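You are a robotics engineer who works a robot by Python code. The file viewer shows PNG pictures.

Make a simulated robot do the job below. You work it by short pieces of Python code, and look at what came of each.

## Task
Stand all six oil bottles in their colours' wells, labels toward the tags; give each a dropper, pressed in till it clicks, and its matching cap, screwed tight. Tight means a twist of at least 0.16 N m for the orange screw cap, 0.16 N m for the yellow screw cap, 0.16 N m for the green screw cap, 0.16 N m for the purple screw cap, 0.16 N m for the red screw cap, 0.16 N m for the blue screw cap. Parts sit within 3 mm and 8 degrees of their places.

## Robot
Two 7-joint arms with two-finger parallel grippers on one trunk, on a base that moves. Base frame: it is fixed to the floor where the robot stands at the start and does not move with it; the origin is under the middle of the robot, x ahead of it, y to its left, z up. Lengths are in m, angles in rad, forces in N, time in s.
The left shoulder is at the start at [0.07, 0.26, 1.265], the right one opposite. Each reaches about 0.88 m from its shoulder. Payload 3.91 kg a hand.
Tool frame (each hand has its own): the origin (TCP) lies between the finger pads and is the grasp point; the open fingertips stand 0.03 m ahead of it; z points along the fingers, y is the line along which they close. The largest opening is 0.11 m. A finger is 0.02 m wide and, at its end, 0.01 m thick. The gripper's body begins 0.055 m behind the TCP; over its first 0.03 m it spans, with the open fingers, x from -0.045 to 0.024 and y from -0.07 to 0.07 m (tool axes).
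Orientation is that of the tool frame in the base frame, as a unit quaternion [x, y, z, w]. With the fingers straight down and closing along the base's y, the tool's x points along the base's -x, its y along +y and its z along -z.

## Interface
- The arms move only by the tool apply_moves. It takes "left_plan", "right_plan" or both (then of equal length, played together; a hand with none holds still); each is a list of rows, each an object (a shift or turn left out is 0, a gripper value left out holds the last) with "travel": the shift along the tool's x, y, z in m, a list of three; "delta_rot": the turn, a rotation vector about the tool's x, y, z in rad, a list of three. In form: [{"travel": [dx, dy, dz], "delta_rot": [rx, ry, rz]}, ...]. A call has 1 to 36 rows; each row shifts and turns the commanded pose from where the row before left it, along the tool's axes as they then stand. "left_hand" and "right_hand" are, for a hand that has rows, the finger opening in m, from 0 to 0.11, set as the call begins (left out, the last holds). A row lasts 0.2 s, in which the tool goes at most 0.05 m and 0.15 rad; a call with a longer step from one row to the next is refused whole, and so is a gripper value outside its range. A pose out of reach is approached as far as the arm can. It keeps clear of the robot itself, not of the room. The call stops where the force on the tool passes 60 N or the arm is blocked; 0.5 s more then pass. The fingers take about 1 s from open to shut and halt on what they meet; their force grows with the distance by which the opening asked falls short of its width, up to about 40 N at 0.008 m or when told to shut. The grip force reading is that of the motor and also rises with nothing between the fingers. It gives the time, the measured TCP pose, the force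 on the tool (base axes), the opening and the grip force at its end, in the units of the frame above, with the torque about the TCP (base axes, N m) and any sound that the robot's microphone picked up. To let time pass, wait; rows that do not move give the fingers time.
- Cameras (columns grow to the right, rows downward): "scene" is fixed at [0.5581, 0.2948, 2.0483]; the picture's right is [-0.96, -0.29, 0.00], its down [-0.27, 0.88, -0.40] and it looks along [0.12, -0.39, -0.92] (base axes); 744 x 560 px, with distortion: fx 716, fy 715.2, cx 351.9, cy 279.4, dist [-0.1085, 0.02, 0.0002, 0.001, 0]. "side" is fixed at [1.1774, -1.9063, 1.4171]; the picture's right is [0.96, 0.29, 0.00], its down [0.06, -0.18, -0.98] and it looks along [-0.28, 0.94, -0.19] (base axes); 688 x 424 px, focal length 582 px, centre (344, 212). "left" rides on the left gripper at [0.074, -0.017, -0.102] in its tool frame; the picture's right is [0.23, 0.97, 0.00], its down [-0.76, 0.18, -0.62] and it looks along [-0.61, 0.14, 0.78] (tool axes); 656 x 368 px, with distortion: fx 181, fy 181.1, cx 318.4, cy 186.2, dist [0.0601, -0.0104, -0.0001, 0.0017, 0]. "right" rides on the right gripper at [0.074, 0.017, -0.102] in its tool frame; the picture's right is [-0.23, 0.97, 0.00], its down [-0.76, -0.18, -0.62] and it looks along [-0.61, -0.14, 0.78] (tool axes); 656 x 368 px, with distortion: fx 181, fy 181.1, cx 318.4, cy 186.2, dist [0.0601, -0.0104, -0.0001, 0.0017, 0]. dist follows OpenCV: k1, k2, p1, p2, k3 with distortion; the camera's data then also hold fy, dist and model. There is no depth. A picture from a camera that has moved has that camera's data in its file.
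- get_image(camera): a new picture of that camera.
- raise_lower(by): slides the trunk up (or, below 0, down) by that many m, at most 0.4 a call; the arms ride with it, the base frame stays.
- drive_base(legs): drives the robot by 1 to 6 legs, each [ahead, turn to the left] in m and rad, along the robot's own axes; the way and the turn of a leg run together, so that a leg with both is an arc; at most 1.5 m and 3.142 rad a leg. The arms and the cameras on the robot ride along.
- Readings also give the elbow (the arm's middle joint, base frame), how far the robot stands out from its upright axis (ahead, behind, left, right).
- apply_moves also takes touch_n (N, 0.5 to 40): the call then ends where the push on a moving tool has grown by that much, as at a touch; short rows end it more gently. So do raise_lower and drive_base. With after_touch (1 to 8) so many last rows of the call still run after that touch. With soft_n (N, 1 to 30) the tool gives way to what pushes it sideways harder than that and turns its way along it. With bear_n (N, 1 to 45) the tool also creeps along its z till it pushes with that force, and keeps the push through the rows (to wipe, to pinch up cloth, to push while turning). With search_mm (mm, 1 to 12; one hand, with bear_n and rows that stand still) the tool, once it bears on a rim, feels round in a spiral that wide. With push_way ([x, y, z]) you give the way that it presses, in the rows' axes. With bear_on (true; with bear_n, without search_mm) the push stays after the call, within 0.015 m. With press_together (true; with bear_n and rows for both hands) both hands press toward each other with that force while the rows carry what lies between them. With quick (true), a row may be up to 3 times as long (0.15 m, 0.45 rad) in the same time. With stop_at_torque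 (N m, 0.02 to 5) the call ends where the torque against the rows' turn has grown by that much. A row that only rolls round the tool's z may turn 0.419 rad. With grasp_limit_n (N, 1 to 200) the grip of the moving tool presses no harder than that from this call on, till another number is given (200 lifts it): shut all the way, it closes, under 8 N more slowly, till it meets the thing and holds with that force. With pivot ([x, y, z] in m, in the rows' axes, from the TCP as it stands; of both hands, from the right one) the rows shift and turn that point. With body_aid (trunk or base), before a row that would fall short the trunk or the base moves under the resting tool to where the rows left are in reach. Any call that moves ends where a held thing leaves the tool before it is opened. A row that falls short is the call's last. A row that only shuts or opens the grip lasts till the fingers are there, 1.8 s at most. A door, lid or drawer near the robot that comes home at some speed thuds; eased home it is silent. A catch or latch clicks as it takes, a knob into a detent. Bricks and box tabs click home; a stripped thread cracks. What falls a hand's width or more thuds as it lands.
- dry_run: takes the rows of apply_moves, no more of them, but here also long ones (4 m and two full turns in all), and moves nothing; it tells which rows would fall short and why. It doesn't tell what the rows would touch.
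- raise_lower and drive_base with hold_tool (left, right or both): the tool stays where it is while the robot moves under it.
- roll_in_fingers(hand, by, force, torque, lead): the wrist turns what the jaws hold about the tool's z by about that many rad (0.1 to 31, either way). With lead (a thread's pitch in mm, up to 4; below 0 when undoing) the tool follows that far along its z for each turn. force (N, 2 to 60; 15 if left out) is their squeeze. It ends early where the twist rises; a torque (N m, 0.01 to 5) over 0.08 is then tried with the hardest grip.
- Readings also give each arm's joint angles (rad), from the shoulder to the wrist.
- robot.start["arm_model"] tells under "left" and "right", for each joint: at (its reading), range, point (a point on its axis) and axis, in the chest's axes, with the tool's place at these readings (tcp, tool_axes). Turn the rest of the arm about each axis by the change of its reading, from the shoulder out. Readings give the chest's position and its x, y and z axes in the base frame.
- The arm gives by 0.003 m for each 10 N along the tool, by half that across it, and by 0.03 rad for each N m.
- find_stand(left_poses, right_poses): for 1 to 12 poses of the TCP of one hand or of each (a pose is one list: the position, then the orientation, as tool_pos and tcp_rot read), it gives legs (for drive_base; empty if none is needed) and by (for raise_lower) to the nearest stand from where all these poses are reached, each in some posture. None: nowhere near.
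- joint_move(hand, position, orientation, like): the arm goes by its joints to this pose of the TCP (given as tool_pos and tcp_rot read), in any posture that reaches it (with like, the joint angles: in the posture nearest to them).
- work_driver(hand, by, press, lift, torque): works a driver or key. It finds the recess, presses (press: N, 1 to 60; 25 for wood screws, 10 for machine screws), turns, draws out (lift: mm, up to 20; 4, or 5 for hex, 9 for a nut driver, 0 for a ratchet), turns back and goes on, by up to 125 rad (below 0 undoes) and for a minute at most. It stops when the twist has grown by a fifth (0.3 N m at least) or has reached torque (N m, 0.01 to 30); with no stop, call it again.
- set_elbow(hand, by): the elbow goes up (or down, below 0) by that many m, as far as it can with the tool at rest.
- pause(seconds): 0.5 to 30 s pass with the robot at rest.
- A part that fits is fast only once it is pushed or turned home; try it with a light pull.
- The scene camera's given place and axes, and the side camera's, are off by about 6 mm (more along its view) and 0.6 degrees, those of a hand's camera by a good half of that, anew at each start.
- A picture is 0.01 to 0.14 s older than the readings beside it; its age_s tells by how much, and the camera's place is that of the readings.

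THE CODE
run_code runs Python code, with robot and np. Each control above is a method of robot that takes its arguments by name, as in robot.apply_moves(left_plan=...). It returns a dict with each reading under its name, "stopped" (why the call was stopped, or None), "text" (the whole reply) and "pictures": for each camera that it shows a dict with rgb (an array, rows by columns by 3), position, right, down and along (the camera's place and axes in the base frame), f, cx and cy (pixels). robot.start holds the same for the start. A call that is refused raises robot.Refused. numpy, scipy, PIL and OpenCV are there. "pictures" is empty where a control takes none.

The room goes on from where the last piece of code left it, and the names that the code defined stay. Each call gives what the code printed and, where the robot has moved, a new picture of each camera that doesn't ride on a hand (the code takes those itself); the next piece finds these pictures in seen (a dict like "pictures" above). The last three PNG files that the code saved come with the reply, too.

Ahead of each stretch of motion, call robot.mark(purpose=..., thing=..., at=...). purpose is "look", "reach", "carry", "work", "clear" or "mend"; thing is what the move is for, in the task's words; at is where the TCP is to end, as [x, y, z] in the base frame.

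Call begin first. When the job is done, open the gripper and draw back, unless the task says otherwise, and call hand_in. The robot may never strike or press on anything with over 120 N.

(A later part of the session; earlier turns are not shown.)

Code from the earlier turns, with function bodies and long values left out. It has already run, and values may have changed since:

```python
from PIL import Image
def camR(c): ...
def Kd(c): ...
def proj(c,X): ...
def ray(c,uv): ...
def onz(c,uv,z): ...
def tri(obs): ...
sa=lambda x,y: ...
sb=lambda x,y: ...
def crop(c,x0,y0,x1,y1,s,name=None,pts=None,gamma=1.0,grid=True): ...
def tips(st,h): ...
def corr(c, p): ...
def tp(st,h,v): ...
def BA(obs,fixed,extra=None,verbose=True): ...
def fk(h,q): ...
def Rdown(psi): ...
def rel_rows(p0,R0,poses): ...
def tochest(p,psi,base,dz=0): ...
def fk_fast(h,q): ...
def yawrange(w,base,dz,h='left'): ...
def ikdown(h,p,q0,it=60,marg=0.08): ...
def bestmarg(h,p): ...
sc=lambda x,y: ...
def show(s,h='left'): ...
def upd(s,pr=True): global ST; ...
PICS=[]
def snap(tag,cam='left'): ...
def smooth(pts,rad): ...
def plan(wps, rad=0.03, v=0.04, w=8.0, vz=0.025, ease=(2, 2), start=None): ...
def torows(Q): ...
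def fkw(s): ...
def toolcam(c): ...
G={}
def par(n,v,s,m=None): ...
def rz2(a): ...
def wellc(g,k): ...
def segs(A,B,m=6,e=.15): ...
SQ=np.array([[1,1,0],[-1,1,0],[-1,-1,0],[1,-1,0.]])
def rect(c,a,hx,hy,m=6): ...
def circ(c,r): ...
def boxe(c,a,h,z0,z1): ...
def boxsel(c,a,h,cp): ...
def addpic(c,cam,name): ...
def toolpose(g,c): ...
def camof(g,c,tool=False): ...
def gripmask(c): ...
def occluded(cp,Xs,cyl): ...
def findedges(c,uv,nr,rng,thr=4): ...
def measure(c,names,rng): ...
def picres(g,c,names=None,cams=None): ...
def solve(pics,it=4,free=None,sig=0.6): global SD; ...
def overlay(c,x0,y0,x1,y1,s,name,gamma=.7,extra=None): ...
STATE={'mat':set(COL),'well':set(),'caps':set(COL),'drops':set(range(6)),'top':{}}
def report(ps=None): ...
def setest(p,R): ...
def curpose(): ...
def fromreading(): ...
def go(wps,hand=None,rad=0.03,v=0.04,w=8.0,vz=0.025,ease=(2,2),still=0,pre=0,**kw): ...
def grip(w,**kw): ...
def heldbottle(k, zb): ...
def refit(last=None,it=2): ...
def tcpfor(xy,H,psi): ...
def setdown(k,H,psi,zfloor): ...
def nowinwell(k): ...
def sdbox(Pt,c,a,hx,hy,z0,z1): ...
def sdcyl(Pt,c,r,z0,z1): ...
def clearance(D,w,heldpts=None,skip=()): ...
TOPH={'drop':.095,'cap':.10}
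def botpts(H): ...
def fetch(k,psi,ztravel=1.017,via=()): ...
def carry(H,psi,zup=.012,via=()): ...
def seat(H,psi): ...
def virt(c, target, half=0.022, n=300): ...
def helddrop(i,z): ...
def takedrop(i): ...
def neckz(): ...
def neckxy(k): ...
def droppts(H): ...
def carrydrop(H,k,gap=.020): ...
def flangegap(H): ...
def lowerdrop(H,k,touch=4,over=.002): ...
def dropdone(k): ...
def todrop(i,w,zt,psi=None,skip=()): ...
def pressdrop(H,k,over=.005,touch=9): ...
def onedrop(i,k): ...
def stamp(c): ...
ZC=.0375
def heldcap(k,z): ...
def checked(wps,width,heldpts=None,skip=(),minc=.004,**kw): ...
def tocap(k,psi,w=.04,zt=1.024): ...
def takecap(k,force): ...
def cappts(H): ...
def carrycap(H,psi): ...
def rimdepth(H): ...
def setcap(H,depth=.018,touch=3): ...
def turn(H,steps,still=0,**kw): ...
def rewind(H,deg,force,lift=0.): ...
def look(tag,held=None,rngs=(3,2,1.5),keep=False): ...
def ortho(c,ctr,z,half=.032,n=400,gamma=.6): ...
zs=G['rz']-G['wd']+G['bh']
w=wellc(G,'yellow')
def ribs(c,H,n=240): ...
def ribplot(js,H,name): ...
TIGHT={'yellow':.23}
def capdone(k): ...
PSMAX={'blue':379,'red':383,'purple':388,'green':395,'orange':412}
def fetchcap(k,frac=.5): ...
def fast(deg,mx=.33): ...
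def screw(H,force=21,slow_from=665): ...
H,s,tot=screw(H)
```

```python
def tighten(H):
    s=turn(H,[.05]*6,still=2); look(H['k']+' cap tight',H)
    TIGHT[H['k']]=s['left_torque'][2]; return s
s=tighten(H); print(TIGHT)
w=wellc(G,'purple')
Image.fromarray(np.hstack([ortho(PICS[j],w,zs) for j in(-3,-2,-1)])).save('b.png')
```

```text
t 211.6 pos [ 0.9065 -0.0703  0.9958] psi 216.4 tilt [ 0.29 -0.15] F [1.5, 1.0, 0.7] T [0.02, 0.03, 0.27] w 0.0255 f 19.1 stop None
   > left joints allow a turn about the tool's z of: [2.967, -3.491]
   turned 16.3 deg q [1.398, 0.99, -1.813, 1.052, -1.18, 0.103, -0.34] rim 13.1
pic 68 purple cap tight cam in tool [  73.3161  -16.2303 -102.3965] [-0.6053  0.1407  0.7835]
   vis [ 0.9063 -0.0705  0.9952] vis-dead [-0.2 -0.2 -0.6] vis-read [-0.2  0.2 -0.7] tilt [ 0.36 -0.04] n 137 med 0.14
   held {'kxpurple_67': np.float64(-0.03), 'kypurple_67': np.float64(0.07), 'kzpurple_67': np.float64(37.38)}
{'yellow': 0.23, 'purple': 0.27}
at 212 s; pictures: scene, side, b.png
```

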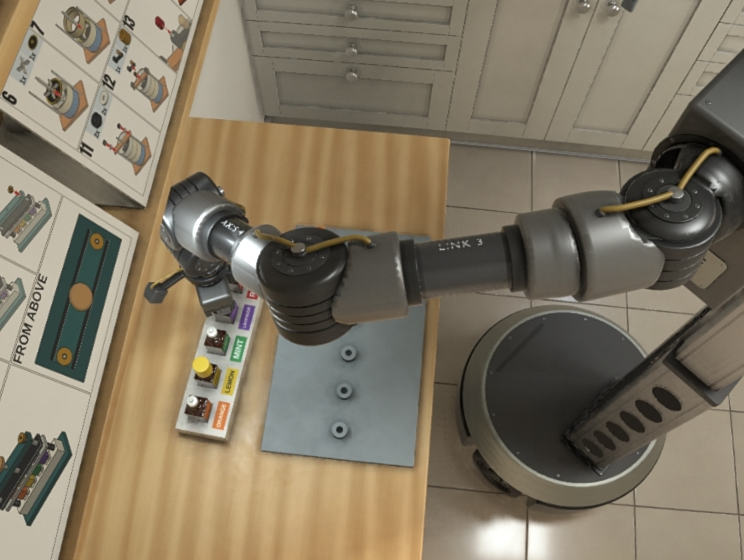

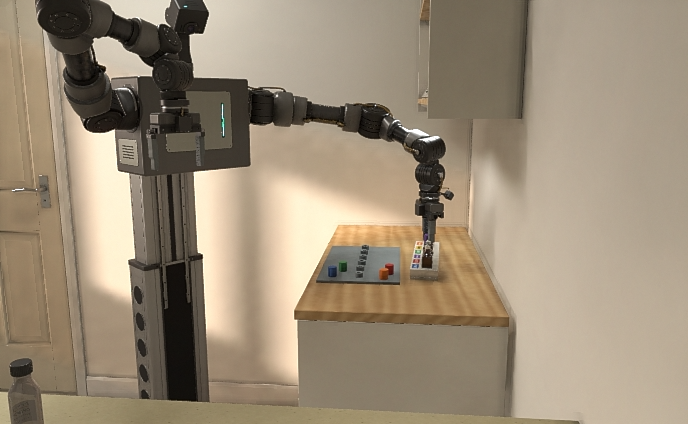

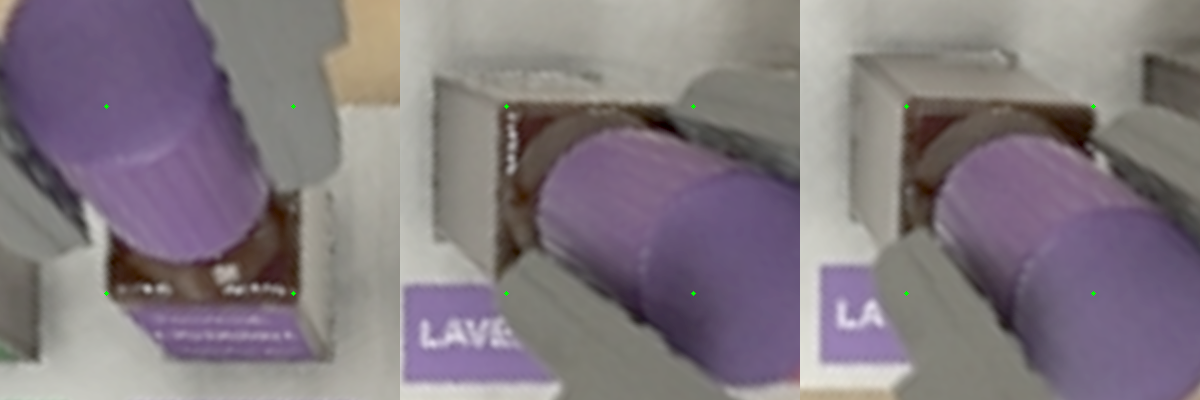

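```python
def screw(H,force=21,slow_from=680,end=726):
    k=H['k']; w=wellc(G,k); robot.mark(purpose='work',thing=k+' screw cap',at=[w[0],w[1],.995])
    tot=0; r0=rimdepth(H)
    for n_,deg in enumerate((280,275)):
        a0=curpose()[2]; s=turn(H,fast(deg),bear_n=3,stop_at_torque=.1); tot+=a0-curpose()[2]
        look(k+' cap turned',H); print('   total %.0f rim %.1f'%(tot,rimdepth(H)*1000))
        if s['stopped']: return H,s,tot,False
        assert rimdepth(H)-r0>tot/360*.003*.6
        H=rewind(H,275,force,lift=.0012)
    a0=curpose()[2]; r=np.radians(slow_from-tot); n=int(np.ceil((r-.3)/.3)); r2=np.radians(end-slow_from)
    sl=np.array([.11,.10,.09,.08,.07,.07,.06,.06,.05,.05,.05]); sl*=r2/sl.sum()
    s=turn(H,[.15]+[(r-.3)/n]*n+[.15]+list(sl),still=2,bear_n=3,stop_at_torque=.42); tot+=a0-curpose()[2]
    look(k+' cap tight',H); print('   total %.0f rim %.1f'%(tot,rimdepth(H)*1000))
    TIGHT[k]=s['left_torque'][2]
    return H,s,tot,(TIGHT[k]>=.215 and not s['stopped'])
def onecap(k):
    H=fetchcap(k); assert .0065<rimdepth(H)<.0095
    H,s,tot,ok=screw(H)
    Image.fromarray(np.hstack([ortho(PICS[j],wellc(G,k),zs) for j in(-2,-1)])).save('cap_end.png')
    print(ok,TIGHT)
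    if ok: capdone(k)
    return H,ok
capdone('purple')
H,ok=onecap('green')
```

```text
clear [('wpurple', np.float64(6.2)), ('capgreen', np.float64(7.7)), ('wgreen', np.float64(13.4)), ('wred', np.float64(14.4))]
t 215.1 pos [ 0.6583 -0.2147  0.9532] psi 305.5 tilt [-0.15 -0.05] F [0.1, -0.2, 0.5] T [0.02, -0.03, 0.0] w 0.0401 f 0.1 stop None
   > left joints allow a turn about the tool's z of: [5.236, -0.873]
   rows 14 err mm [-3.2  4.1  1.8] elbow [0.6946, 0.0022, 1.2966] q [1.199, 0.951, -1.759, 2.07, -1.227, -0.419, 2.183] chest z 1.3921
pic 69 over green cap cam in tool [  72.8894  -17.6363 -101.3901] [-0.6074  0.1429  0.7815]
   vis [ 0.659  -0.2154  0.9526] vis-dead [-2.6  3.4  1.2] vis-read [ 0.6 -0.1 -0.3] tilt [-0.12  0.01] n 188 med 0.16
   corr [ 2.6 -3.4]
   clear [('capgreen', np.float64(6.8)), ('drop1', np.float64(10.0)), ('capblue', np.float64(20.8)), ('drop2', np.float64(47.4))]
t 216.0 pos [ 0.6628 -0.2195  0.9248] psi 305.3 tilt [-0.15 -0.05] F [-0.3, 0.4, 0.9] T [-0.01, -0.01, 0.02] w 0.0401 f 0.2 stop None
   > left joints allow a turn about the tool's z of: [5.236, -0.873]
   rows 3 err mm [ 1.3 -0.7 -0.6] elbow [0.6914, -0.0021, 1.2789] q [1.14, 0.923, -1.763, 1.983, -1.164, -0.443, 2.107] chest z 1.3921
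t 217.2 pos [ 0.6627 -0.2197  0.9245] psi 305.3 tilt [-0.15 -0.05] F [-0.7, 0.3, 0.6] T [-0.02, 0.02, 0.02] w 0.0257 f 18.6 stop None
   > left joints allow a turn about the tool's z of: [5.236, -0.873]
pic 70 grip green cap cam in tool [  73.3456  -16.988  -102.1916] [-0.6078  0.1403  0.7815]
   vis [ 0.6625 -0.2197  0.9249] vis-dead [ 0.9 -0.9 -0.5] vis-read [-0.4  0.3  0.3] tilt [-0.16 -0.05] n 151 med 0.17
   held {'kxgreen': np.float64(0.79), 'kygreen': np.float64(0.06), 'kzgreen': np.float64(37.06)}
   clear [('wgreen', np.float64(4.6)), ('wpurple', np.float64(14.5)), ('drop1', np.float64(16.5)), ('wyellow', np.float64(22.0))]
t 220.9 pos [ 0.8997 -0.0132  1.0274] psi 34.9 tilt [ 0.07 -0.22] F [-0.4, -0.8, -0.3] T [0.0, -0.02, 0.0] w 0.0257 f 18.3 stop None
   > left joints allow a turn about the tool's z of: [5.934, -0.349]
   rows 14 err mm [0.1 0.2 1.8] elbow [0.6812, 0.0483, 1.3535] q [1.363, 1.103, -1.63, 1.033, -1.309, 0.047, 2.618] chest z 1.3946
pic 71 green cap over bottle cam in tool [  74.2679  -19.6081 -100.8369] [-0.6058  0.1421  0.7828]
   vis [ 0.9005 -0.0136  1.027 ] vis-dead [ 0.8 -0.1  1.3] vis-read [0.2 0.9 0.2] tilt [ 0.03 -0.28] n 196 med 0.10
   held {'kxgreen': np.float64(0.85), 'kygreen': np.float64(0.03), 'kzgreen': np.float64(37.06)}
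   corr [-0.8  0.2]
t 222.8 pos [ 0.8994 -0.0148  1.0004] psi 35.0 tilt [-0.21  0.29] F [0.4, 0.5, 0.1] T [-0.01, -0.03, -0.02] w 0.0257 f 18.1 stop stopped in row 7 (left hand): the force on the tool changed by as much as was asked; the commanded pose now lies on the row's line, as far along as the tool got
   > left joints allow a turn about the tool's z of: [5.934, -0.524]
   > stopped in row 7 (left hand): the force on the tool changed by as much as was asked; the commanded pose now lies on the row's line, as far along as the tool got
   rows 7 err mm [-0.3 -1.4  4.8] elbow [0.6828, 0.041, 1.3383] q [1.302, 1.077, -1.63, 0.991, -1.258, 0.049, 2.609] chest z 1.3946
pic 72 green cap set on cam in tool [  73.6855  -18.0674 -100.9087] [-0.6071  0.141   0.782 ]
   vis [ 0.9    -0.0141  1.0004] vis-dead [0.6 0.7 0. ] vis-read [0.1 1.1 0.6] tilt [-0.19  0.26] n 182 med 0.12
   held {'kxgreen': np.float64(0.95), 'kygreen': np.float64(0.03), 'kzgreen': np.float64(37.02)}
   rim below the mouth mm 8.2 off [ 0.3 -0.8]
t 226.5 pos [ 0.8989 -0.0147  0.9983] psi 114.8 tilt [0.21 0.54] F [2.3, 1.5, 2.9] T [0.05, -0.16, 0.01] w 0.0257 f 18.7 stop None
   > left joints allow a turn about the tool's z of: [1.047, -5.411]
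   turned 280.2 deg q [1.674, 1.014, -2.435, 1.15, -0.86, 0.333, -1.972] rim 10.3
pic 73 green cap turned cam in tool [  73.6309  -16.7919 -101.5031] [-0.6051  0.1409  0.7836]
   vis [ 0.8983 -0.0138  0.9984] vis-dead [-0.6  0.9  0.1] vis-read [-0.5  0.8  0.4] tilt [0.28 0.43] n 165 med 0.14
   held {'kxgreen': np.float64(1.02), 'kygreen': np.float64(0.17), 'kzgreen': np.float64(37.04)}
   total 280 rim 10.2
t 230.1 pos [ 0.8965 -0.0156  0.9992] psi 30.1 tilt [-0.06  0.22] F [-0.2, 0.1, 0.0] T [0.04, -0.01, -0.02] w 0.0336 f 0.0 stop None
   > left joints allow a turn about the tool's z of: [5.76, -0.524]
t 231.1 pos [ 0.897  -0.0154  0.999 ] psi 30.2 tilt [-0.06  0.22] F [-0.4, 0.1, 0.0] T [0.02, 0.02, 0.01] w 0.0258 f 18.5 stop None
   > left joints allow a turn about the tool's z of: [5.76, -0.524]
pic 74 green cap regripped cam in tool [  72.1751  -18.9115 -100.549 ] [-0.6068  0.142   0.782 ]
   vis [ 0.8981 -0.0151  0.9982] vis-dead [ 1.1  0.3 -0.8] vis-read [-0.2  0.8 -0. ] tilt [-0.13  0.25] n 182 med 0.10
   held {'kxgreen_75': np.float64(-1.14), 'kygreen_75': np.float64(0.05), 'kzgreen_75': np.float64(36.81)} q [1.192, 1.073, -1.401, 0.962, -1.337, -0.056, 2.464]
t 234.8 pos [ 0.8993 -0.0166  0.9965] psi 114.6 tilt [0.12 0.61] F [1.1, 1.2, 3.7] T [0.07, -0.02, 0.02] w 0.0258 f 18.2 stop None
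   > left joints allow a turn about the tool's z of: [1.047, -5.411]
   turned 275.5 deg q [1.553, 1.047, -2.168, 1.096, -1.011, 0.248, -2.086] rim 11.9
pic 75 green cap turned cam in tool [  72.1785  -17.9998 -100.3265] [-0.6063  0.1402  0.7828]
   vis [ 0.8995 -0.0155  0.9959] vis-dead [ 0.2  1.1 -0.6] vis-read [-0.   0.   0.2] tilt [0.19 0.55] n 164 med 0.18
   held {'kxgreen_75': np.float64(-1.13), 'kygreen_75': np.float64(0.08), 'kzgreen_75': np.float64(36.82)}
   total 556 rim 12.5
t 238.3 pos [ 0.8994 -0.0129  0.9965] psi 30.0 tilt [-0.15  0.55] F [0.3, 0.1, -1.0] T [0.01, 0.01, -0.01] w 0.0336 f 0.1 stop None
   > left joints allow a turn about the tool's z of: [5.76, -0.524]
t 239.5 pos [ 0.8993 -0.0129  0.9962] psi 30.1 tilt [-0.04  0.58] F [1.0, -1.0, -0.4] T [0.01, -0.02, 0.0] w 0.0255 f 18.9 stop None
   > left joints allow a turn about the tool's z of: [5.76, -0.524]
pic 76 green cap regripped cam in tool [  74.4811  -17.4342 -102.1018] [-0.6043  0.1412  0.7842]
   vis [ 0.8989 -0.0142  0.996 ] vis-dead [-0.4 -1.3 -0.2] vis-read [-0.2 -0.8 -0.1] tilt [-0.14  0.45] n 185 med 0.10
   held {'kxgreen_77': np.float64(-0.46), 'kygreen_77': np.float64(0.01), 'kzgreen_77': np.float64(36.95)} q [1.112, 1.054, -1.229, 0.915, -1.391, -0.143, 2.405]
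t 245.6 pos [ 0.8982 -0.0134  0.9954] psi 220.3 tilt [0.07 0.15] F [0.5, 0.0, 3.4] T [0.0, -0.05, 0.32] w 0.0255 f 18.3 stop None
   > left joints allow a turn about the tool's z of: [2.793, -3.665]
   turned 169.7 deg q [1.307, 1.073, -1.667, 0.991, -1.229, 0.068, -0.435] rim 13.1
pic 77 green cap tight cam in tool [  74.756   -16.6105 -100.5889] [-0.606   0.1395  0.7832]
   vis [ 0.8993 -0.0134  0.9941] vis-dead [ 1.1 -0.  -1.3] vis-read [ 0.7 -0.2 -0.6] tilt [0.11 0.25] n 90 med 0.12
   held {'kxgreen_77': np.float64(0.25), 'kygreen_77': np.float64(0.15), 'kzgreen_77': np.float64(36.99)}
   total 725 rim 14.5
True {'yellow': 0.23, 'purple': 0.27, 'green': 0.32}
at 246 s; pictures: scene, side, cap_set.png, cap_end.png
```

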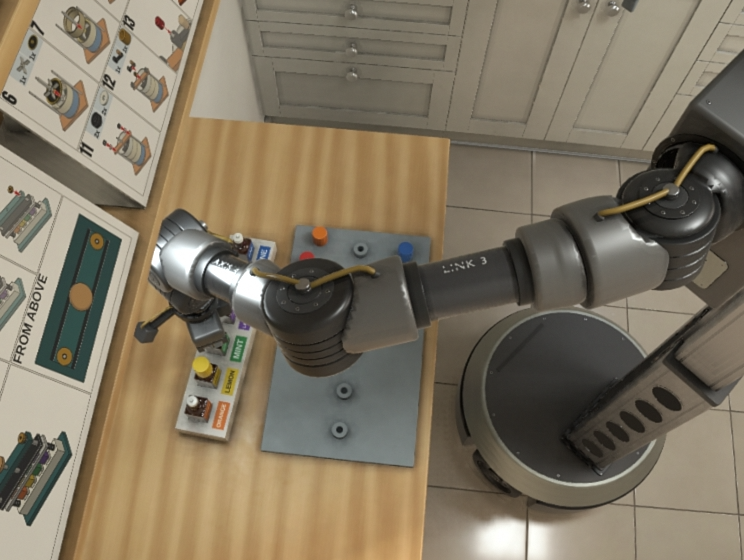

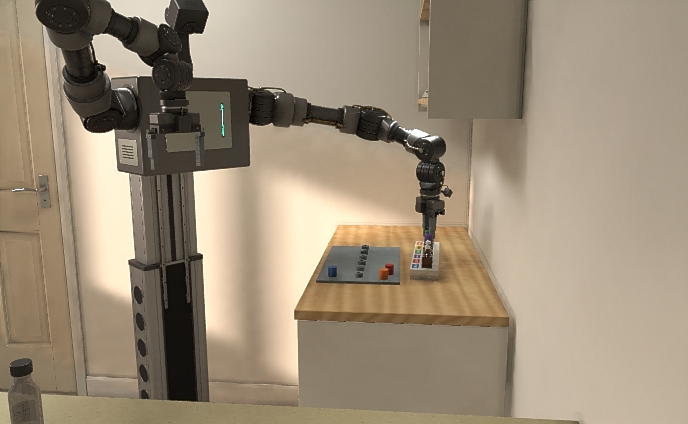

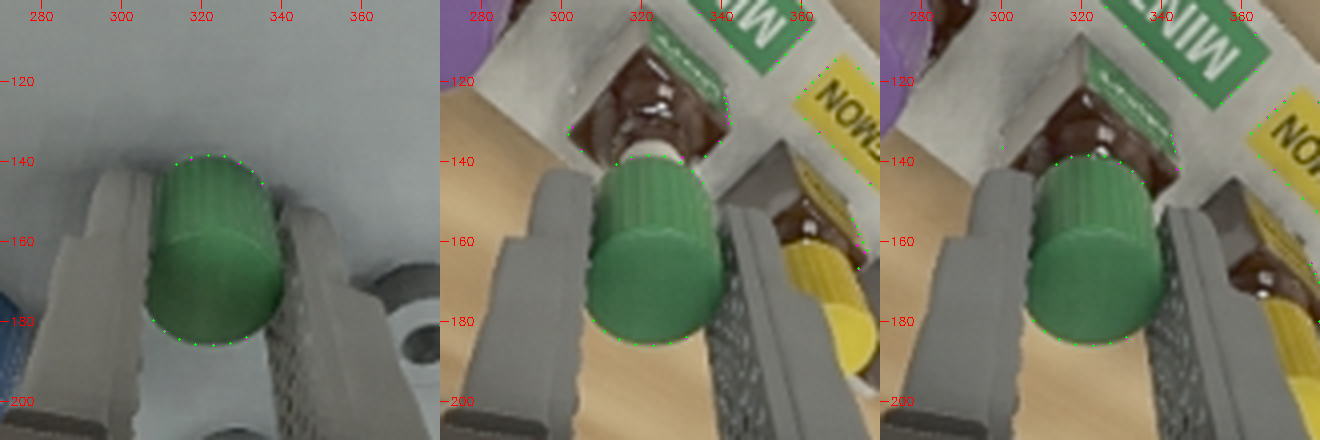

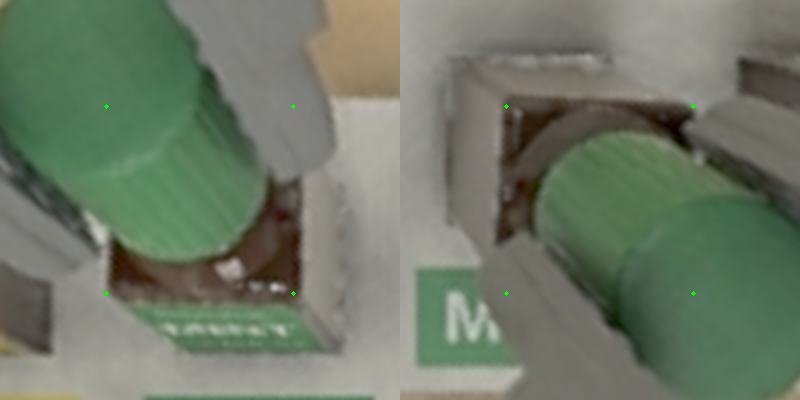

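```python
H,ok=onecap('red')
```

```text
clear [('wpurple', np.float64(2.5)), ('wgreen', np.float64(6.7)), ('capred', np.float64(7.7)), ('wyellow', np.float64(11.1))]
Traceback (most recent call last):
  File "code50", line 18, in onecap
    H=fetchcap(k); assert .0065<rimdepth(H)<.0095
  File "code47", line 9, in fetchcap
    tocap(k,psi); H=takecap(k,21); c0=PICS[-1]
    ~~~~~^^^^^^^
  File "code36", line 11, in tocap
    s=checked(wps,w,rad=[.010,.03,.02],hand=w,pre=1,ease=(1,1),minc=.003,w=8.3)
  File "code36", line 4, in checked
    assert clearance(D,width,heldpts,skip)>minc
           ^^^^^^^^^^^^^^^^^^^^^^^^^^^^^^^^^^^^
AssertionError
at 246 s; pictures: none, as the robot has not moved
```

```python
def frontvia(w,b,d=.058):
    ex=rz2(G['ryaw'])[:2,0]; ey=rz2(G['ryaw'])[:2,1]; v=b-w; lat=np.clip((v@ey)/abs(v@ex),-.6,.6)
    return w+d*(-ex+lat*ey)/np.hypot(1,lat*.5)
def tocap(k,psi,w=.04,zt=1.026):
    p,R,a=curpose(); b=np.array([G['cx'+k],G['cy'+k]]); L=np.linalg.norm(b-p[:2]); f=.06/L; m=frontvia(p[:2],b)
    robot.mark(purpose='reach',thing=k+' screw cap',at=[b[0],b[1],G['mz']+ZC])
    wps=[[p[0],p[1],zt,a],[m[0],m[1],zt,a+(psi-a)*f*.8],[b[0],b[1],G['mz']+ZC+.05,psi-(psi-a)*.06],[b[0],b[1],G['mz']+ZC+.028,psi]]
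    s=checked(wps,w,rad=[.010,.03,.02],hand=w,pre=1,ease=(1,1),minc=.004,w=8.3)
    assert not s['stopped']
    return look(f'over {k} cap')
def carrycap(H,psi):
    k=H['k']; p,R,a=curpose(); t=tcpfor(neckxy(k),H,psi); zh=neckz()+.0125+.0045+G[H['par'][2]]
    robot.mark(purpose='carry',thing=k+' screw cap',at=[t[0],t[1],zh-.025])
    L=np.linalg.norm(t-p[:2]); m=frontvia(t,p[:2])
    s=checked([[p[0],p[1],p[2]+.05,a+(psi-a)*.05],[m[0],m[1],zh+.003,psi-(psi-a)*.055/L*.8],[t[0],t[1],zh,psi]],.026,cappts(H),rad=[.02,.025],ease=(2,1),minc=.003,w=8.3)
    assert not s['stopped']
    return look(k+' cap over bottle',H)
H,ok=onecap('red')
```

```text
clear [('wgreen', np.float64(6.7)), ('capred', np.float64(8.8)), ('wpurple', np.float64(10.6)), ('wyellow', np.float64(11.1))]
t 249.4 pos [ 0.807  -0.2097  0.9541] psi 301.2 tilt [-0.04  0.16] F [0.5, -0.5, -0.2] T [0.0, -0.02, -0.02] w 0.0403 f 0.0 stop None
   > left joints allow a turn about the tool's z of: [4.887, -1.396]
   rows 14 err mm [-1.2  1.7  0.7] elbow [0.7018, -0.0185, 1.3012] q [1.203, 0.892, -1.597, 1.494, -1.241, -0.202, 1.614] chest z 1.3949
pic 78 over red cap cam in tool [  72.859   -18.6525 -102.2161] [-0.6052  0.1409  0.7836]
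   vis [ 0.8061 -0.2107  0.9534] vis-dead [-2.1  0.7 -0. ] vis-read [-0.3 -0.1 -0.7] tilt [-0.11  0.2 ] n 209 med 0.18
   corr [ 2.1 -0.7]
   clear [('capred', np.float64(6.5)), ('caporange', np.float64(21.0)), ('rack', np.float64(23.9)), ('wblue', np.float64(29.7))]
t 250.3 pos [ 0.8082 -0.2122  0.9263] psi 301.2 tilt [-0.17 -0.3 ] F [-0.3, 0.0, 0.4] T [0.02, -0.04, 0.0] w 0.0403 f 0.1 stop None
   > left joints allow a turn about the tool's z of: [4.887, -1.571]
   rows 3 err mm [-0.  -0.8  0.9] elbow [0.698, -0.0242, 1.2851] q [1.152, 0.864, -1.604, 1.421, -1.175, -0.208, 1.559] chest z 1.3949
t 251.5 pos [ 0.8082 -0.2124  0.9264] psi 301.2 tilt [-0.17 -0.3 ] F [0.2, -0.8, -0.4] T [0.01, 0.0, -0.02] w 0.0253 f 18.2 stop None
   > left joints allow a turn about the tool's z of: [4.887, -1.571]
pic 79 grip red cap cam in tool [  73.8897  -18.0526 -101.2252] [-0.608   0.1404  0.7814]
   vis [ 0.8077 -0.2119  0.9256] vis-dead [-0.5 -0.5  0.2] vis-read [-0.   0.9 -0.4] tilt [-0.14 -0.3 ] n 147 med 0.18
   held {'kxred': np.float64(0.31), 'kyred': np.float64(0.06), 'kzred': np.float64(37.73)}
   clear [('wred', np.float64(4.6)), ('wblue', np.float64(20.0)), ('caporange', np.float64(20.9)), ('wpurple', np.float64(22.3))]
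t 254.5 pos [ 0.9149 -0.1267  1.0277] psi 23.4 tilt [ 0.47 -0.02] F [-0.6, -0.8, -0.4] T [0.03, 0.02, 0.01] w 0.0255 f 18.3 stop None
   > left joints allow a turn about the tool's z of: [5.934, -0.349]
   rows 13 err mm [0.5 1.7 1.4] elbow [0.7108, -0.0163, 1.3473] q [1.393, 0.908, -1.639, 1.038, -1.33, 0.007, 2.615] chest z 1.3953
pic 80 red cap over bottle cam in tool [  74.3591  -17.5114 -101.4931] [-0.6034  0.1413  0.7848]
   vis [ 0.9148 -0.1276  1.0264] vis-dead [0.4 0.8 0.1] vis-read [ 0.1 -0.5 -0.9] tilt [ 0.27 -0.11] n 248 med 0.08
   held {'kxred': np.float64(0.3), 'kyred': np.float64(0.0), 'kzred': np.float64(37.73)}
   corr [-0.4 -0.8]
t 256.5 pos [ 0.9151 -0.1295  1.0017] psi 23.3 tilt [-0.29  0.29] F [-1.2, -0.5, 0.7] T [0.0, 0.03, -0.01] w 0.0255 f 18.0 stop stopped in row 7 (left hand): the force on the tool changed by as much as was asked; the commanded pose now lies on the row's line, as far along as the tool got
   > left joints allow a turn about the tool's z of: [5.934, -0.524]
   > stopped in row 7 (left hand): the force on the tool changed by as much as was asked; the commanded pose now lies on the row's line, as far along as the tool got
   rows 7 err mm [ 0.7 -1.1  5.4] elbow [0.7131, -0.0289, 1.3347] q [1.346, 0.871, -1.646, 0.969, -1.292, 0.019, 2.581] chest z 1.3953
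pic 81 red cap set on cam in tool [  74.6685  -16.8052 -101.013 ] [-0.6059  0.1399  0.7831]
   vis [ 0.9144 -0.1287  1.001 ] vis-dead [-0.7  0.8 -0.7] vis-read [-0.4  0.9 -0.1] tilt [-0.36  0.21] n 240 med 0.10
   held {'kxred': np.float64(0.43), 'kyred': np.float64(0.1), 'kzred': np.float64(37.69)}
   rim below the mouth mm 8.2 off [-0.2 -0.3]
t 260.2 pos [ 0.9133 -0.1292  0.9994] psi 103.1 tilt [-0.11  0.23] F [0.3, 0.8, 2.4] T [0.03, -0.01, -0.01] w 0.0255 f 18.0 stop None
   > left joints allow a turn about the tool's z of: [1.047, -5.411]
   turned 280.1 deg q [1.703, 0.761, -2.58, 1.169, -0.726, 0.407, -1.873] rim 9.9
pic 82 red cap turned cam in tool [  73.872   -17.9655 -100.5408] [-0.6079  0.1418  0.7813]
   vis [ 0.9137 -0.1281  0.999 ] vis-dead [ 0.4  1.1 -0.4] vis-read [-0.1  0.9  0.3] tilt [-0.08  0.21] n 225 med 0.16
   held {'kxred': np.float64(0.35), 'kyred': np.float64(0.05), 'kzred': np.float64(37.7)}
   total 280 rim 10.3
t 263.8 pos [ 0.9155 -0.1271  0.9997] psi 18.4 tilt [-0.38  0.17] F [-0.7, -0.5, 0.5] T [0.01, 0.02, -0.02] w 0.0342 f 0.1 stop None
   > left joints allow a turn about the tool's z of: [5.934, -0.524]
t 264.8 pos [ 0.9151 -0.1273  0.9995] psi 18.4 tilt [-0.7  0. ] F [-0.8, 0.4, 0.0] T [-0.03, 0.04, 0.0] w 0.0251 f 18.6 stop None
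   > left joints allow a turn about the tool's z of: [5.934, -0.524]
pic 83 red cap regripped cam in tool [  74.2349  -18.3843 -100.3234] [-0.6096  0.1414  0.78  ]
   vis [ 0.9144 -0.1282  0.9985] vis-dead [-0.7 -0.9 -1. ] vis-read [-0.9 -0.2 -0.3] tilt [-0.59 -0.01] n 236 med 0.12
   held {'kxred_84': np.float64(0.68), 'kyred_84': np.float64(0.05), 'kzred_84': np.float64(37.2)} q [1.321, 0.867, -1.609, 0.949, -1.299, 0.005, 2.477]
t 268.5 pos [ 0.9128 -0.1267  0.9961] psi 103.1 tilt [-0.27  0.21] F [-0.4, 0.1, 0.3] T [-0.01, -0.04, 0.01] w 0.0251 f 18.1 stop None
   > left joints allow a turn about the tool's z of: [1.047, -5.411]
   turned 275.3 deg q [1.679, 0.77, -2.534, 1.154, -0.756, 0.396, -1.899] rim 12.7
pic 84 red cap turned cam in tool [  75.222   -17.4611 -101.4204] [-0.6072  0.1432  0.7816]
   vis [ 0.9135 -0.128   0.9965] vis-dead [ 0.7 -1.3  0.4] vis-read [ 0.4 -0.8  0.7] tilt [-0.3   0.12] n 225 med 0.18
   held {'kxred_84': np.float64(0.72), 'kyred_84': np.float64(0.09), 'kzred_84': np.float64(37.18)}
   total 555 rim 12.2
t 272.4 pos [ 0.9134 -0.1289  0.9968] psi 18.1 tilt [-0.23 -0.04] F [1.0, 0.4, 0.1] T [-0.01, -0.02, 0.01] w 0.0335 f 0.0 stop None
   > left joints allow a turn about the tool's z of: [5.934, -0.524]
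t 273.8 pos [ 0.9135 -0.1291  0.9968] psi 18.2 tilt [-0.13  0.1 ] F [1.2, 0.0, 1.0] T [0.0, -0.1, 0.07] w 0.0258 f 19.1 stop None
   > left joints allow a turn about the tool's z of: [5.934, -0.524]
pic 85 red cap regripped cam in tool [  74.8519  -17.2251 -102.2157] [-0.6065  0.1394  0.7827]
   vis [ 0.9132 -0.1286  0.9967] vis-dead [-0.3  0.5 -0.1] vis-read [ 0.1  0.9 -0.1] tilt [-0.17  0.01] n 227 med 0.13
   held {'kxred_86': np.float64(0.29), 'kyred_86': np.float64(-0.0), 'kzred_86': np.float64(37.44)} q [1.234, 0.869, -1.403, 0.925, -1.368, -0.115, 2.412]
t 279.4 pos [ 0.9125 -0.1298  0.9954] psi 207.8 tilt [-0.03  0.11] F [0.7, 0.6, 2.0] T [-0.02, -0.02, 0.21] w 0.0254 f 18.2 stop None
   > left joints allow a turn about the tool's z of: [2.967, -3.665]
   turned 170.3 deg q [1.435, 0.869, -1.904, 1.04, -1.148, 0.138, -0.37] rim 13.6
pic 86 red cap tight cam in tool [  73.8209  -17.75   -101.6303] [-0.6065  0.1429  0.7822]
   vis [ 0.9115 -0.1294  0.9951] vis-dead [-1.   0.4 -0.3] vis-read [-0.7  0.1 -0.1] tilt [0.02 0.12] n 108 med 0.12
   held {'kxred_86': np.float64(2.17), 'kyred_86': np.float64(-0.09), 'kzred_86': np.float64(37.42)}
   total 726 rim 13.8
False {'yellow': 0.23, 'purple': 0.27, 'green': 0.32, 'red': 0.21}
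at 279 s; pictures: scene, side, cap_set.png, cap_end.png
```

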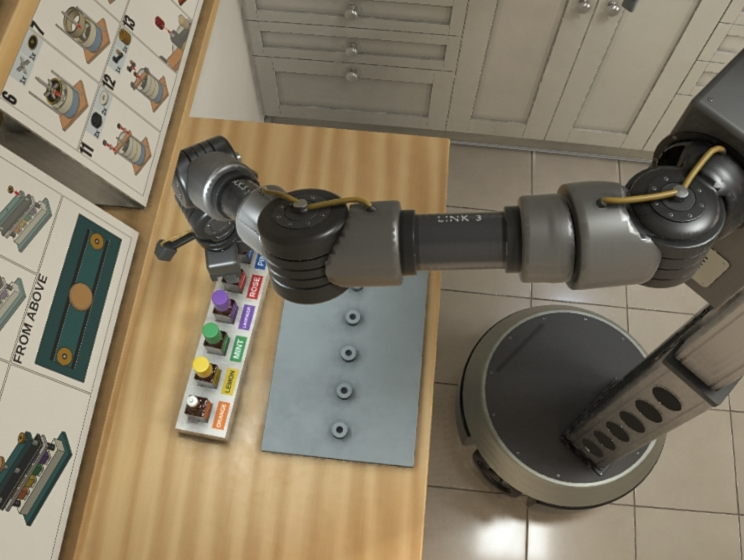

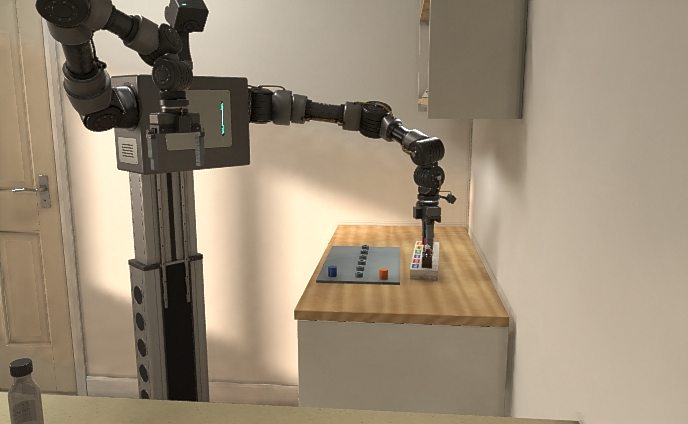

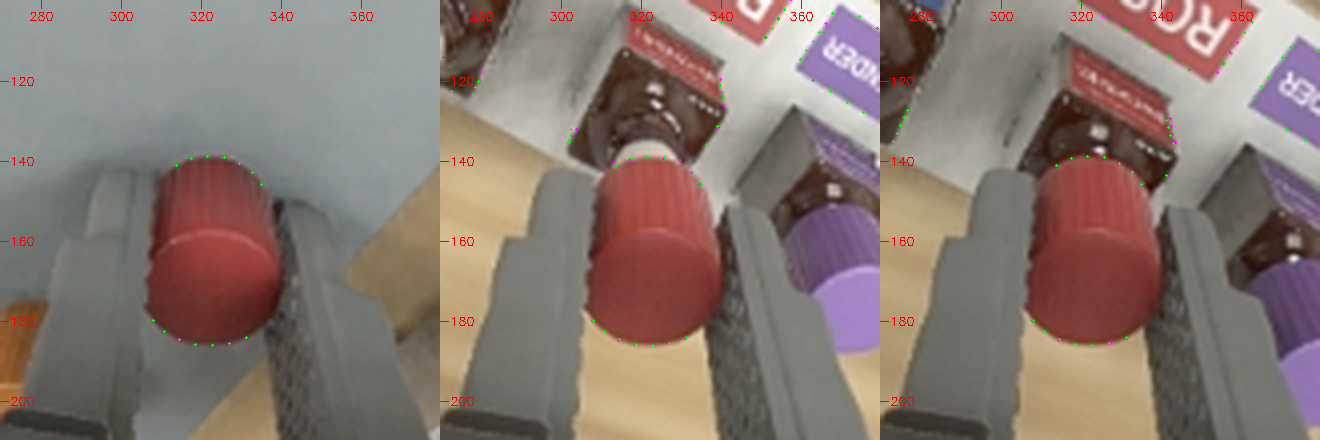

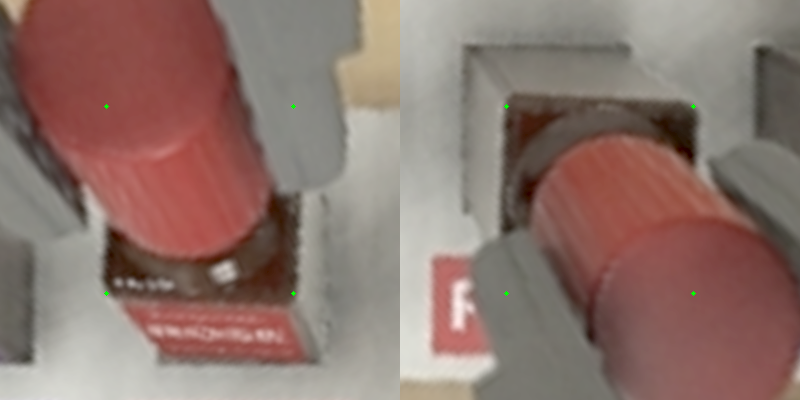

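```python
v=[TIGHT['red']]
for _ in range(2):
    s=robot.pause(seconds=.5); v.append(s['left_torque'][2]); print(s['left_torque'],s['left_finger_force'])
print(np.mean(v))
```

```text
[-0.01, 0.04, 0.19] 18.0
[-0.02, 0.05, 0.19] 17.8
0.19666666666666668
at 280 s; pictures: scene, side
```

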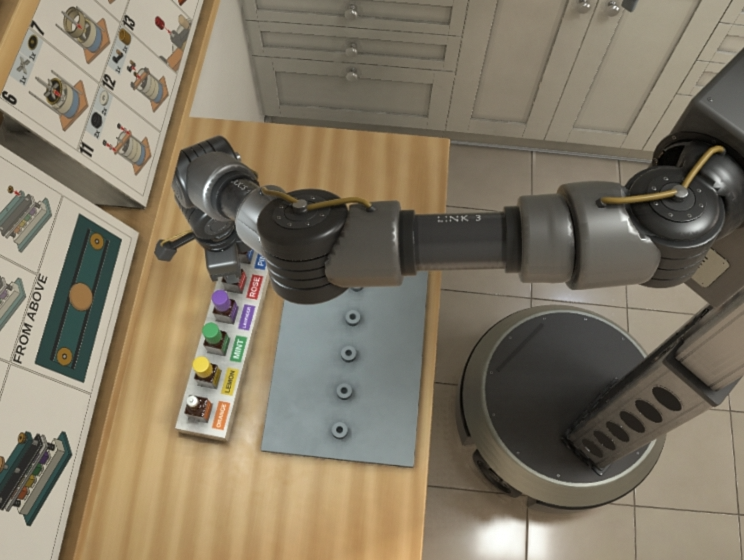

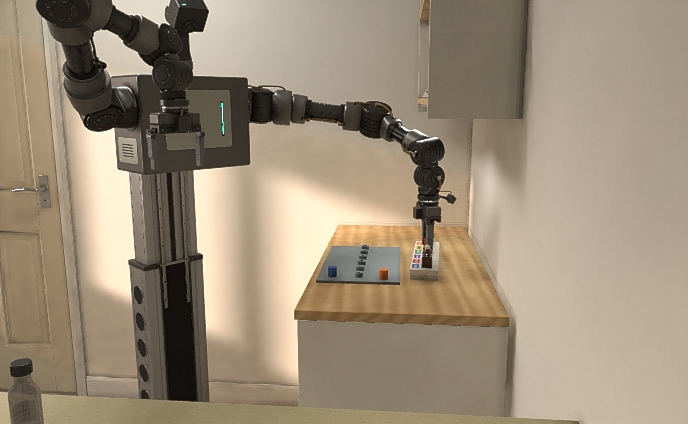

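```python
s=turn(H,[0]+[.04]*4,still=2,left_hand=0.0,grasp_limit_n=25)
look('red cap tight',H); TIGHT['red']=s['left_torque'][2]; print(TIGHT)
```

```text
t 282.4 pos [ 0.9127 -0.1295  0.9954] psi 199.1 tilt [-0.11 -0.02] F [-1.4, 0.4, 2.2] T [0.0, 0.01, 0.28] w 0.0253 f 24.0 stop None
   > left joints allow a turn about the tool's z of: [2.793, -3.665]
   turned 8.6 deg q [1.447, 0.866, -1.934, 1.04, -1.134, 0.155, -0.513] rim 13.6
pic 87 red cap tight cam in tool [  73.4995  -17.251  -101.8395] [-0.6073  0.1416  0.7818]
   vis [ 0.9115 -0.1291  0.9952] vis-dead [-1.2  0.4 -0.2] vis-read [-0.9  0.3 -0.1] tilt [-0.12  0.02] n 98 med 0.21
   held {'kxred_86': np.float64(2.16), 'kyred_86': np.float64(0.02), 'kzred_86': np.float64(37.41)}
{'yellow': 0.23, 'purple': 0.27, 'green': 0.32, 'red': 0.28}
at 282 s; pictures: scene, side
```

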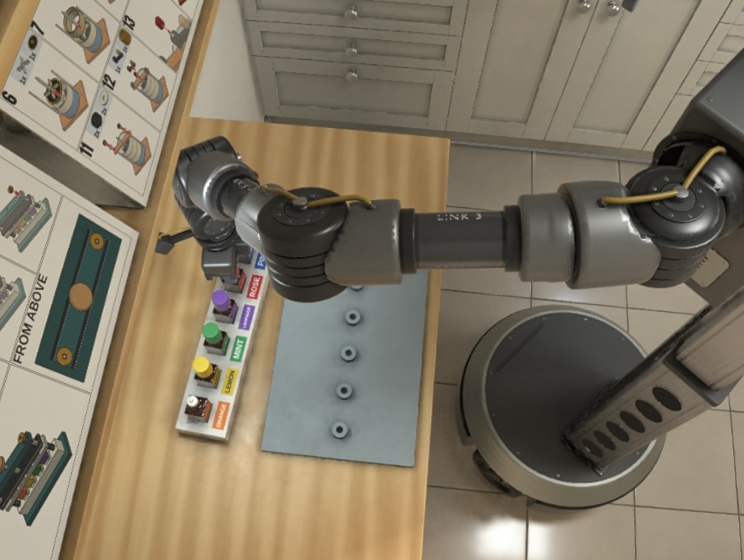

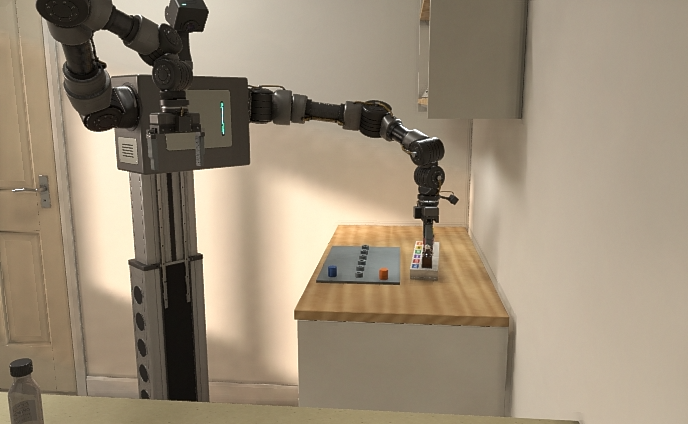

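```python
capdone('red')
screw.__defaults__=(23,680,726)
H,ok=onecap('blue')
```

```text
clear [('wpurple', np.float64(6.3)), ('wred', np.float64(6.7)), ('capblue', np.float64(8.8)), ('wblue', np.float64(11.2))]
t 286.4 pos [ 0.6455 -0.2772  0.9518] psi 288.4 tilt [-0.05  0.32] F [0.5, 0.3, -0.2] T [-0.03, 0.0, 0.01] w 0.0401 f 0.1 stop None
   > left joints allow a turn about the tool's z of: [5.061, -0.873]
   rows 15 err mm [-1.1  3.9 -1.6] elbow [0.7165, -0.0726, 1.3056] q [1.276, 0.744, -1.883, 2.023, -1.197, -0.414, 2.056] chest z 1.4009
pic 88 over blue cap cam in tool [  73.1018  -16.7854 -102.2086] [-0.6074  0.1411  0.7817]
   vis [ 0.6445 -0.2777  0.9519] vis-dead [-2.2  3.4 -1.5] vis-read [-1.2 -0.1  0. ] tilt [-0.01  0.37] n 133 med 0.20
   corr [ 2.2 -3.4]
   clear [('capblue', np.float64(6.5)), ('drop0', np.float64(35.5)), ('drop1', np.float64(59.4)), ('caporange', np.float64(94.0))]
t 287.4 pos [ 0.6489 -0.2818  0.9267] psi 288.2 tilt [ 0.12 -0.23] F [0.7, 0.2, -0.6] T [0.02, 0.01, 0.01] w 0.0401 f 0.0 stop None
   > left joints allow a turn about the tool's z of: [5.061, -1.047]
   rows 3 err mm [ 2.3 -0.7  1.3] elbow [0.7141, -0.0742, 1.2856] q [1.234, 0.735, -1.881, 1.965, -1.154, -0.435, 1.997] chest z 1.3929
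t 288.6 pos [ 0.6491 -0.2814  0.9265] psi 288.2 tilt [ 0.12 -0.23] F [-0.3, 0.0, 0.6] T [0.0, 0.01, 0.03] w 0.0257 f 19.4 stop None
   > left joints allow a turn about the tool's z of: [5.061, -1.047]
pic 89 grip blue cap cam in tool [  73.775   -18.4371 -100.24  ] [-0.6055  0.1428  0.7829]
   vis [ 0.6475 -0.2815  0.9256] vis-dead [ 0.8 -0.3  0.2] vis-read [-0.9  0.2  0.1] tilt [ 0.11 -0.12] n 84 med 0.26
   held {'kxblue': np.float64(0.01), 'kyblue': np.float64(0.01), 'kzblue': np.float64(37.76)}
   clear [('wblue', np.float64(4.6)), ('wred', np.float64(22.6)), ('drop0', np.float64(40.7)), ('caporange', np.float64(52.8))]
t 291.9 pos [ 0.9214 -0.1839  1.0252] psi 19.3 tilt [-0.09 -0.13] F [0.5, -0.3, -0.7] T [-0.01, 0.0, -0.03] w 0.0256 f 19.3 stop None
   > left joints allow a turn about the tool's z of: [5.934, -0.524]
   rows 14 err mm [ 1.   2.2 -1.1] elbow [0.7247, -0.0655, 1.3513] q [1.438, 0.778, -1.735, 0.972, -1.302, 0.07, 2.618] chest z 1.3963
pic 90 blue cap over bottle cam in tool [  73.5704  -17.6702 -102.4018] [-0.6058  0.1398  0.7833]
   vis [ 0.9217 -0.1835  1.0251] vis-dead [ 1.3  2.5 -1.2] vis-read [ 0.   0.8 -0.2] tilt [-0.15 -0.25] n 218 med 0.10
   held {'kxblue': np.float64(0.09), 'kyblue': np.float64(-0.01), 'kzblue': np.float64(37.75)}
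   corr [-1.3 -2.5]
t 293.9 pos [ 0.9212 -0.1868  1.0028] psi 19.3 tilt [-0.17  0.32] F [0.7, 0.6, -0.6] T [0.03, -0.03, 0.0] w 0.0256 f 19.5 stop stopped in row 7 (left hand): the force on the tool changed by as much as was asked; the commanded pose now lies on the row's line, as far along as the tool got
   > left joints allow a turn about the tool's z of: [5.934, -0.524]
   > stopped in row 7 (left hand): the force on the tool changed by as much as was asked; the commanded pose now lies on the row's line, as far along as the tool got
   rows 7 err mm [ 0.7 -0.8  6.5] elbow [0.7239, -0.0781, 1.3354] q [1.391, 0.749, -1.737, 0.925, -1.267, 0.063, 2.604] chest z 1.3963
pic 91 blue cap set on cam in tool [  73.4023  -17.0981 -100.2381] [-0.6068  0.1412  0.7822]
   vis [ 0.9205 -0.1867  1.0013] vis-dead [-0.7  0.1 -1.5] vis-read [-1.   0.2 -0.6] tilt [-0.2   0.24] n 214 med 0.12
   held {'kxblue': np.float64(0.12), 'kyblue': np.float64(0.06), 'kzblue': np.float64(37.73)}
   rim below the mouth mm 8.0 off [-0.  -0.6]
t 297.6 pos [ 0.9198 -0.1867  0.9992] psi 99.1 tilt [0.14 0.34] F [1.4, 1.4, 0.0] T [0.0, 0.0, 0.05] w 0.0256 f 19.1 stop None
   > left joints allow a turn about the tool's z of: [1.047, -5.411]
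   turned 280.2 deg q [1.688, 0.641, -2.58, 1.136, -0.712, 0.435, -1.838] rim 10.1
pic 92 blue cap turned cam in tool [  74.3103  -17.5265 -100.5471] [-0.6074  0.1416  0.7817]
   vis [ 0.9196 -0.1872  0.9997] vis-dead [-0.2 -0.5  0.5] vis-read [-0.6 -0.4  1.2] tilt [0.11 0.29] n 135 med 0.16
   held {'kxblue': np.float64(0.14), 'kyblue': np.float64(0.12), 'kzblue': np.float64(37.7)}
   total 280 rim 9.6
t 301.0 pos [ 0.9186 -0.1868  1.0001] psi 14.3 tilt [-0.26  0.2 ] F [0.2, -0.7, 0.1] T [-0.01, -0.01, 0.0] w 0.0339 f 0.2 stop None
   > left joints allow a turn about the tool's z of: [5.934, -0.524]
t 301.9 pos [ 0.919  -0.1866  0.9997] psi 14.5 tilt [-0.27  0.31] F [0.2, 0.0, 0.0] T [0.04, 0.01, -0.01] w 0.0257 f 23.0 stop None
   > left joints allow a turn about the tool's z of: [5.934, -0.524]
pic 93 blue cap regripped cam in tool [  73.6946  -18.3067 -101.0841] [-0.6071  0.1419  0.7819]
   vis [ 0.9196 -0.1867  0.9992] vis-dead [ 0.6 -0.1 -0.5] vis-read [ 0.3  0.6 -0. ] tilt [-0.28  0.29] n 198 med 0.13
   held {'kxblue_94': np.float64(0.35), 'kyblue_94': np.float64(-0.08), 'kzblue_94': np.float64(37.27)} q [1.344, 0.747, -1.614, 0.894, -1.318, -0.007, 2.471]
t 305.6 pos [ 0.919  -0.1871  0.9981] psi 98.9 tilt [0.4  0.11] F [2.5, -0.5, 2.0] T [-0.02, -0.17, 0.02] w 0.0257 f 22.5 stop None
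   > left joints allow a turn about the tool's z of: [1.047, -5.411]
   turned 275.5 deg q [1.689, 0.648, -2.581, 1.148, -0.7, 0.422, -1.838] rim 10.7
pic 94 blue cap turned cam in tool [  73.2518  -18.4638 -100.9334] [-0.6065  0.141   0.7825]
   vis [ 0.9191 -0.1867  0.9982] vis-dead [0.1 0.4 0.1] vis-read [-0.7 -0.1  0.7] tilt [0.42 0.03] n 133 med 0.16
   held {'kxblue_94': np.float64(0.32), 'kyblue_94': np.float64(0.15), 'kzblue_94': np.float64(37.24)}
   total 556 rim 10.6
Traceback (most recent call last):
  File "code55", line 4, in <module>
    H,ok=onecap('blue')
         ~~~~~~^^^^^^^^
  File "code50", line 19, in onecap
    H,s,tot,ok=screw(H)
               ~~~~~^^^
  File "code50", line 9, in screw
    assert rimdepth(H)-r0>tot/360*.003*.6
           ^^^^^^^^^^^^^^^^^^^^^^^^^^^^^^
AssertionError
at 306 s; pictures: scene, side, cap_set.png
```

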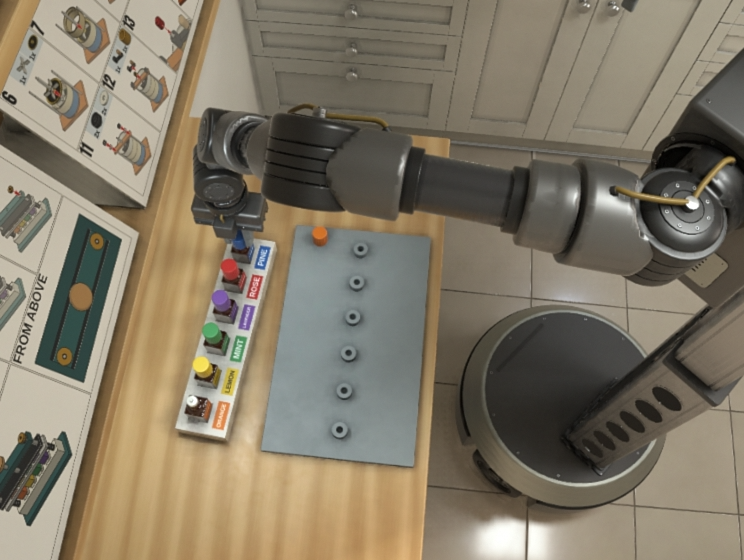

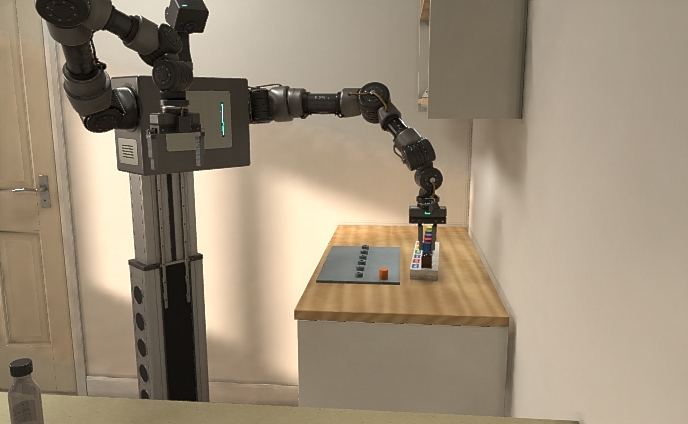

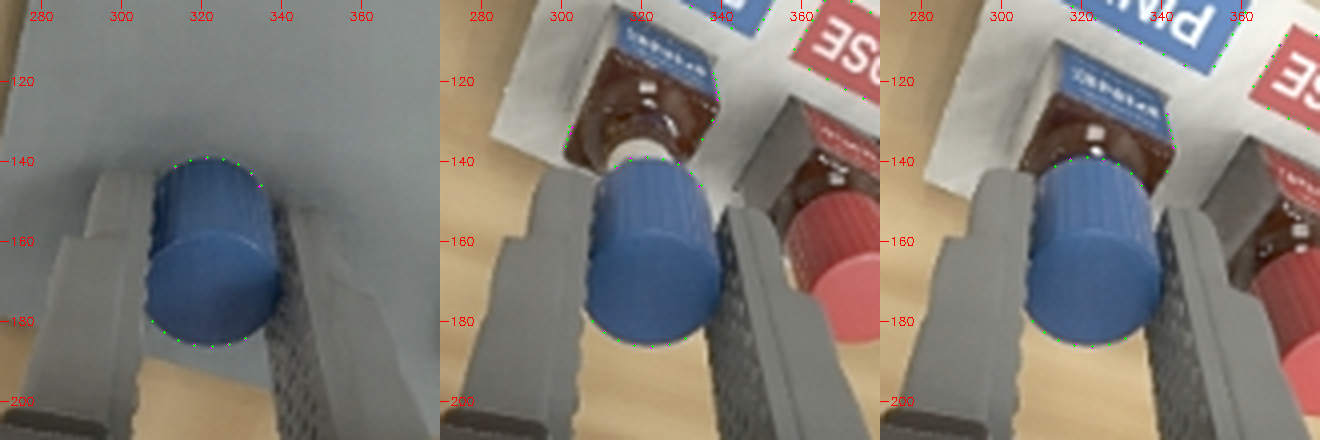

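```python
overlay(PICS[94],100,0,656,240,2,'a.png')
ims=[]
for j in (84,92,94):
    c=PICS[j]; k='red' if j==84 else 'blue'; cm=camof(G,c)
    Q=np.r_[neckxy(k),zs]+(SQ*.015)@rz2(G['ryaw']).T; Q2=wellc(G,k)+(SQ*G['ws'])@rz2(G['ryaw']).T
    ims.append(crop(c,290,100,360,195,7,None,pts=proj(cm,np.vstack([Q,Q2])),gamma=.6))
Image.fromarray(np.hstack(ims)).save('b.png')
for j in (81,82,83,84,85,91,92,93,94): print(j,PICS[j]['tag'],'read z %.4f cam-derived %.4f vis %.4f'%(PICS[j]['tcp'][2],2*PICS[j]['p0'][2]-PICS[j]['tcp'][2],toolpose(G,PICS[j])[0][2]))
```

```text
81 red cap set on read z 1.0017 cam-derived 1.0006 vis 1.0010
82 red cap turned read z 0.9994 cam-derived 0.9980 vis 0.9990
83 red cap regripped read z 0.9995 cam-derived 0.9979 vis 0.9985
84 red cap turned read z 0.9961 cam-derived 0.9955 vis 0.9965
85 red cap regripped read z 0.9968 cam-derived 0.9969 vis 0.9967
91 blue cap set on read z 1.0028 cam-derived 1.0010 vis 1.0013
92 blue cap turned read z 0.9992 cam-derived 0.9977 vis 0.9997
93 blue cap regripped read z 0.9997 cam-derived 0.9988 vis 0.9992
94 blue cap turned read z 0.9981 cam-derived 0.9970 vis 0.9982
at 306 s; pictures: a.png, b.png
```

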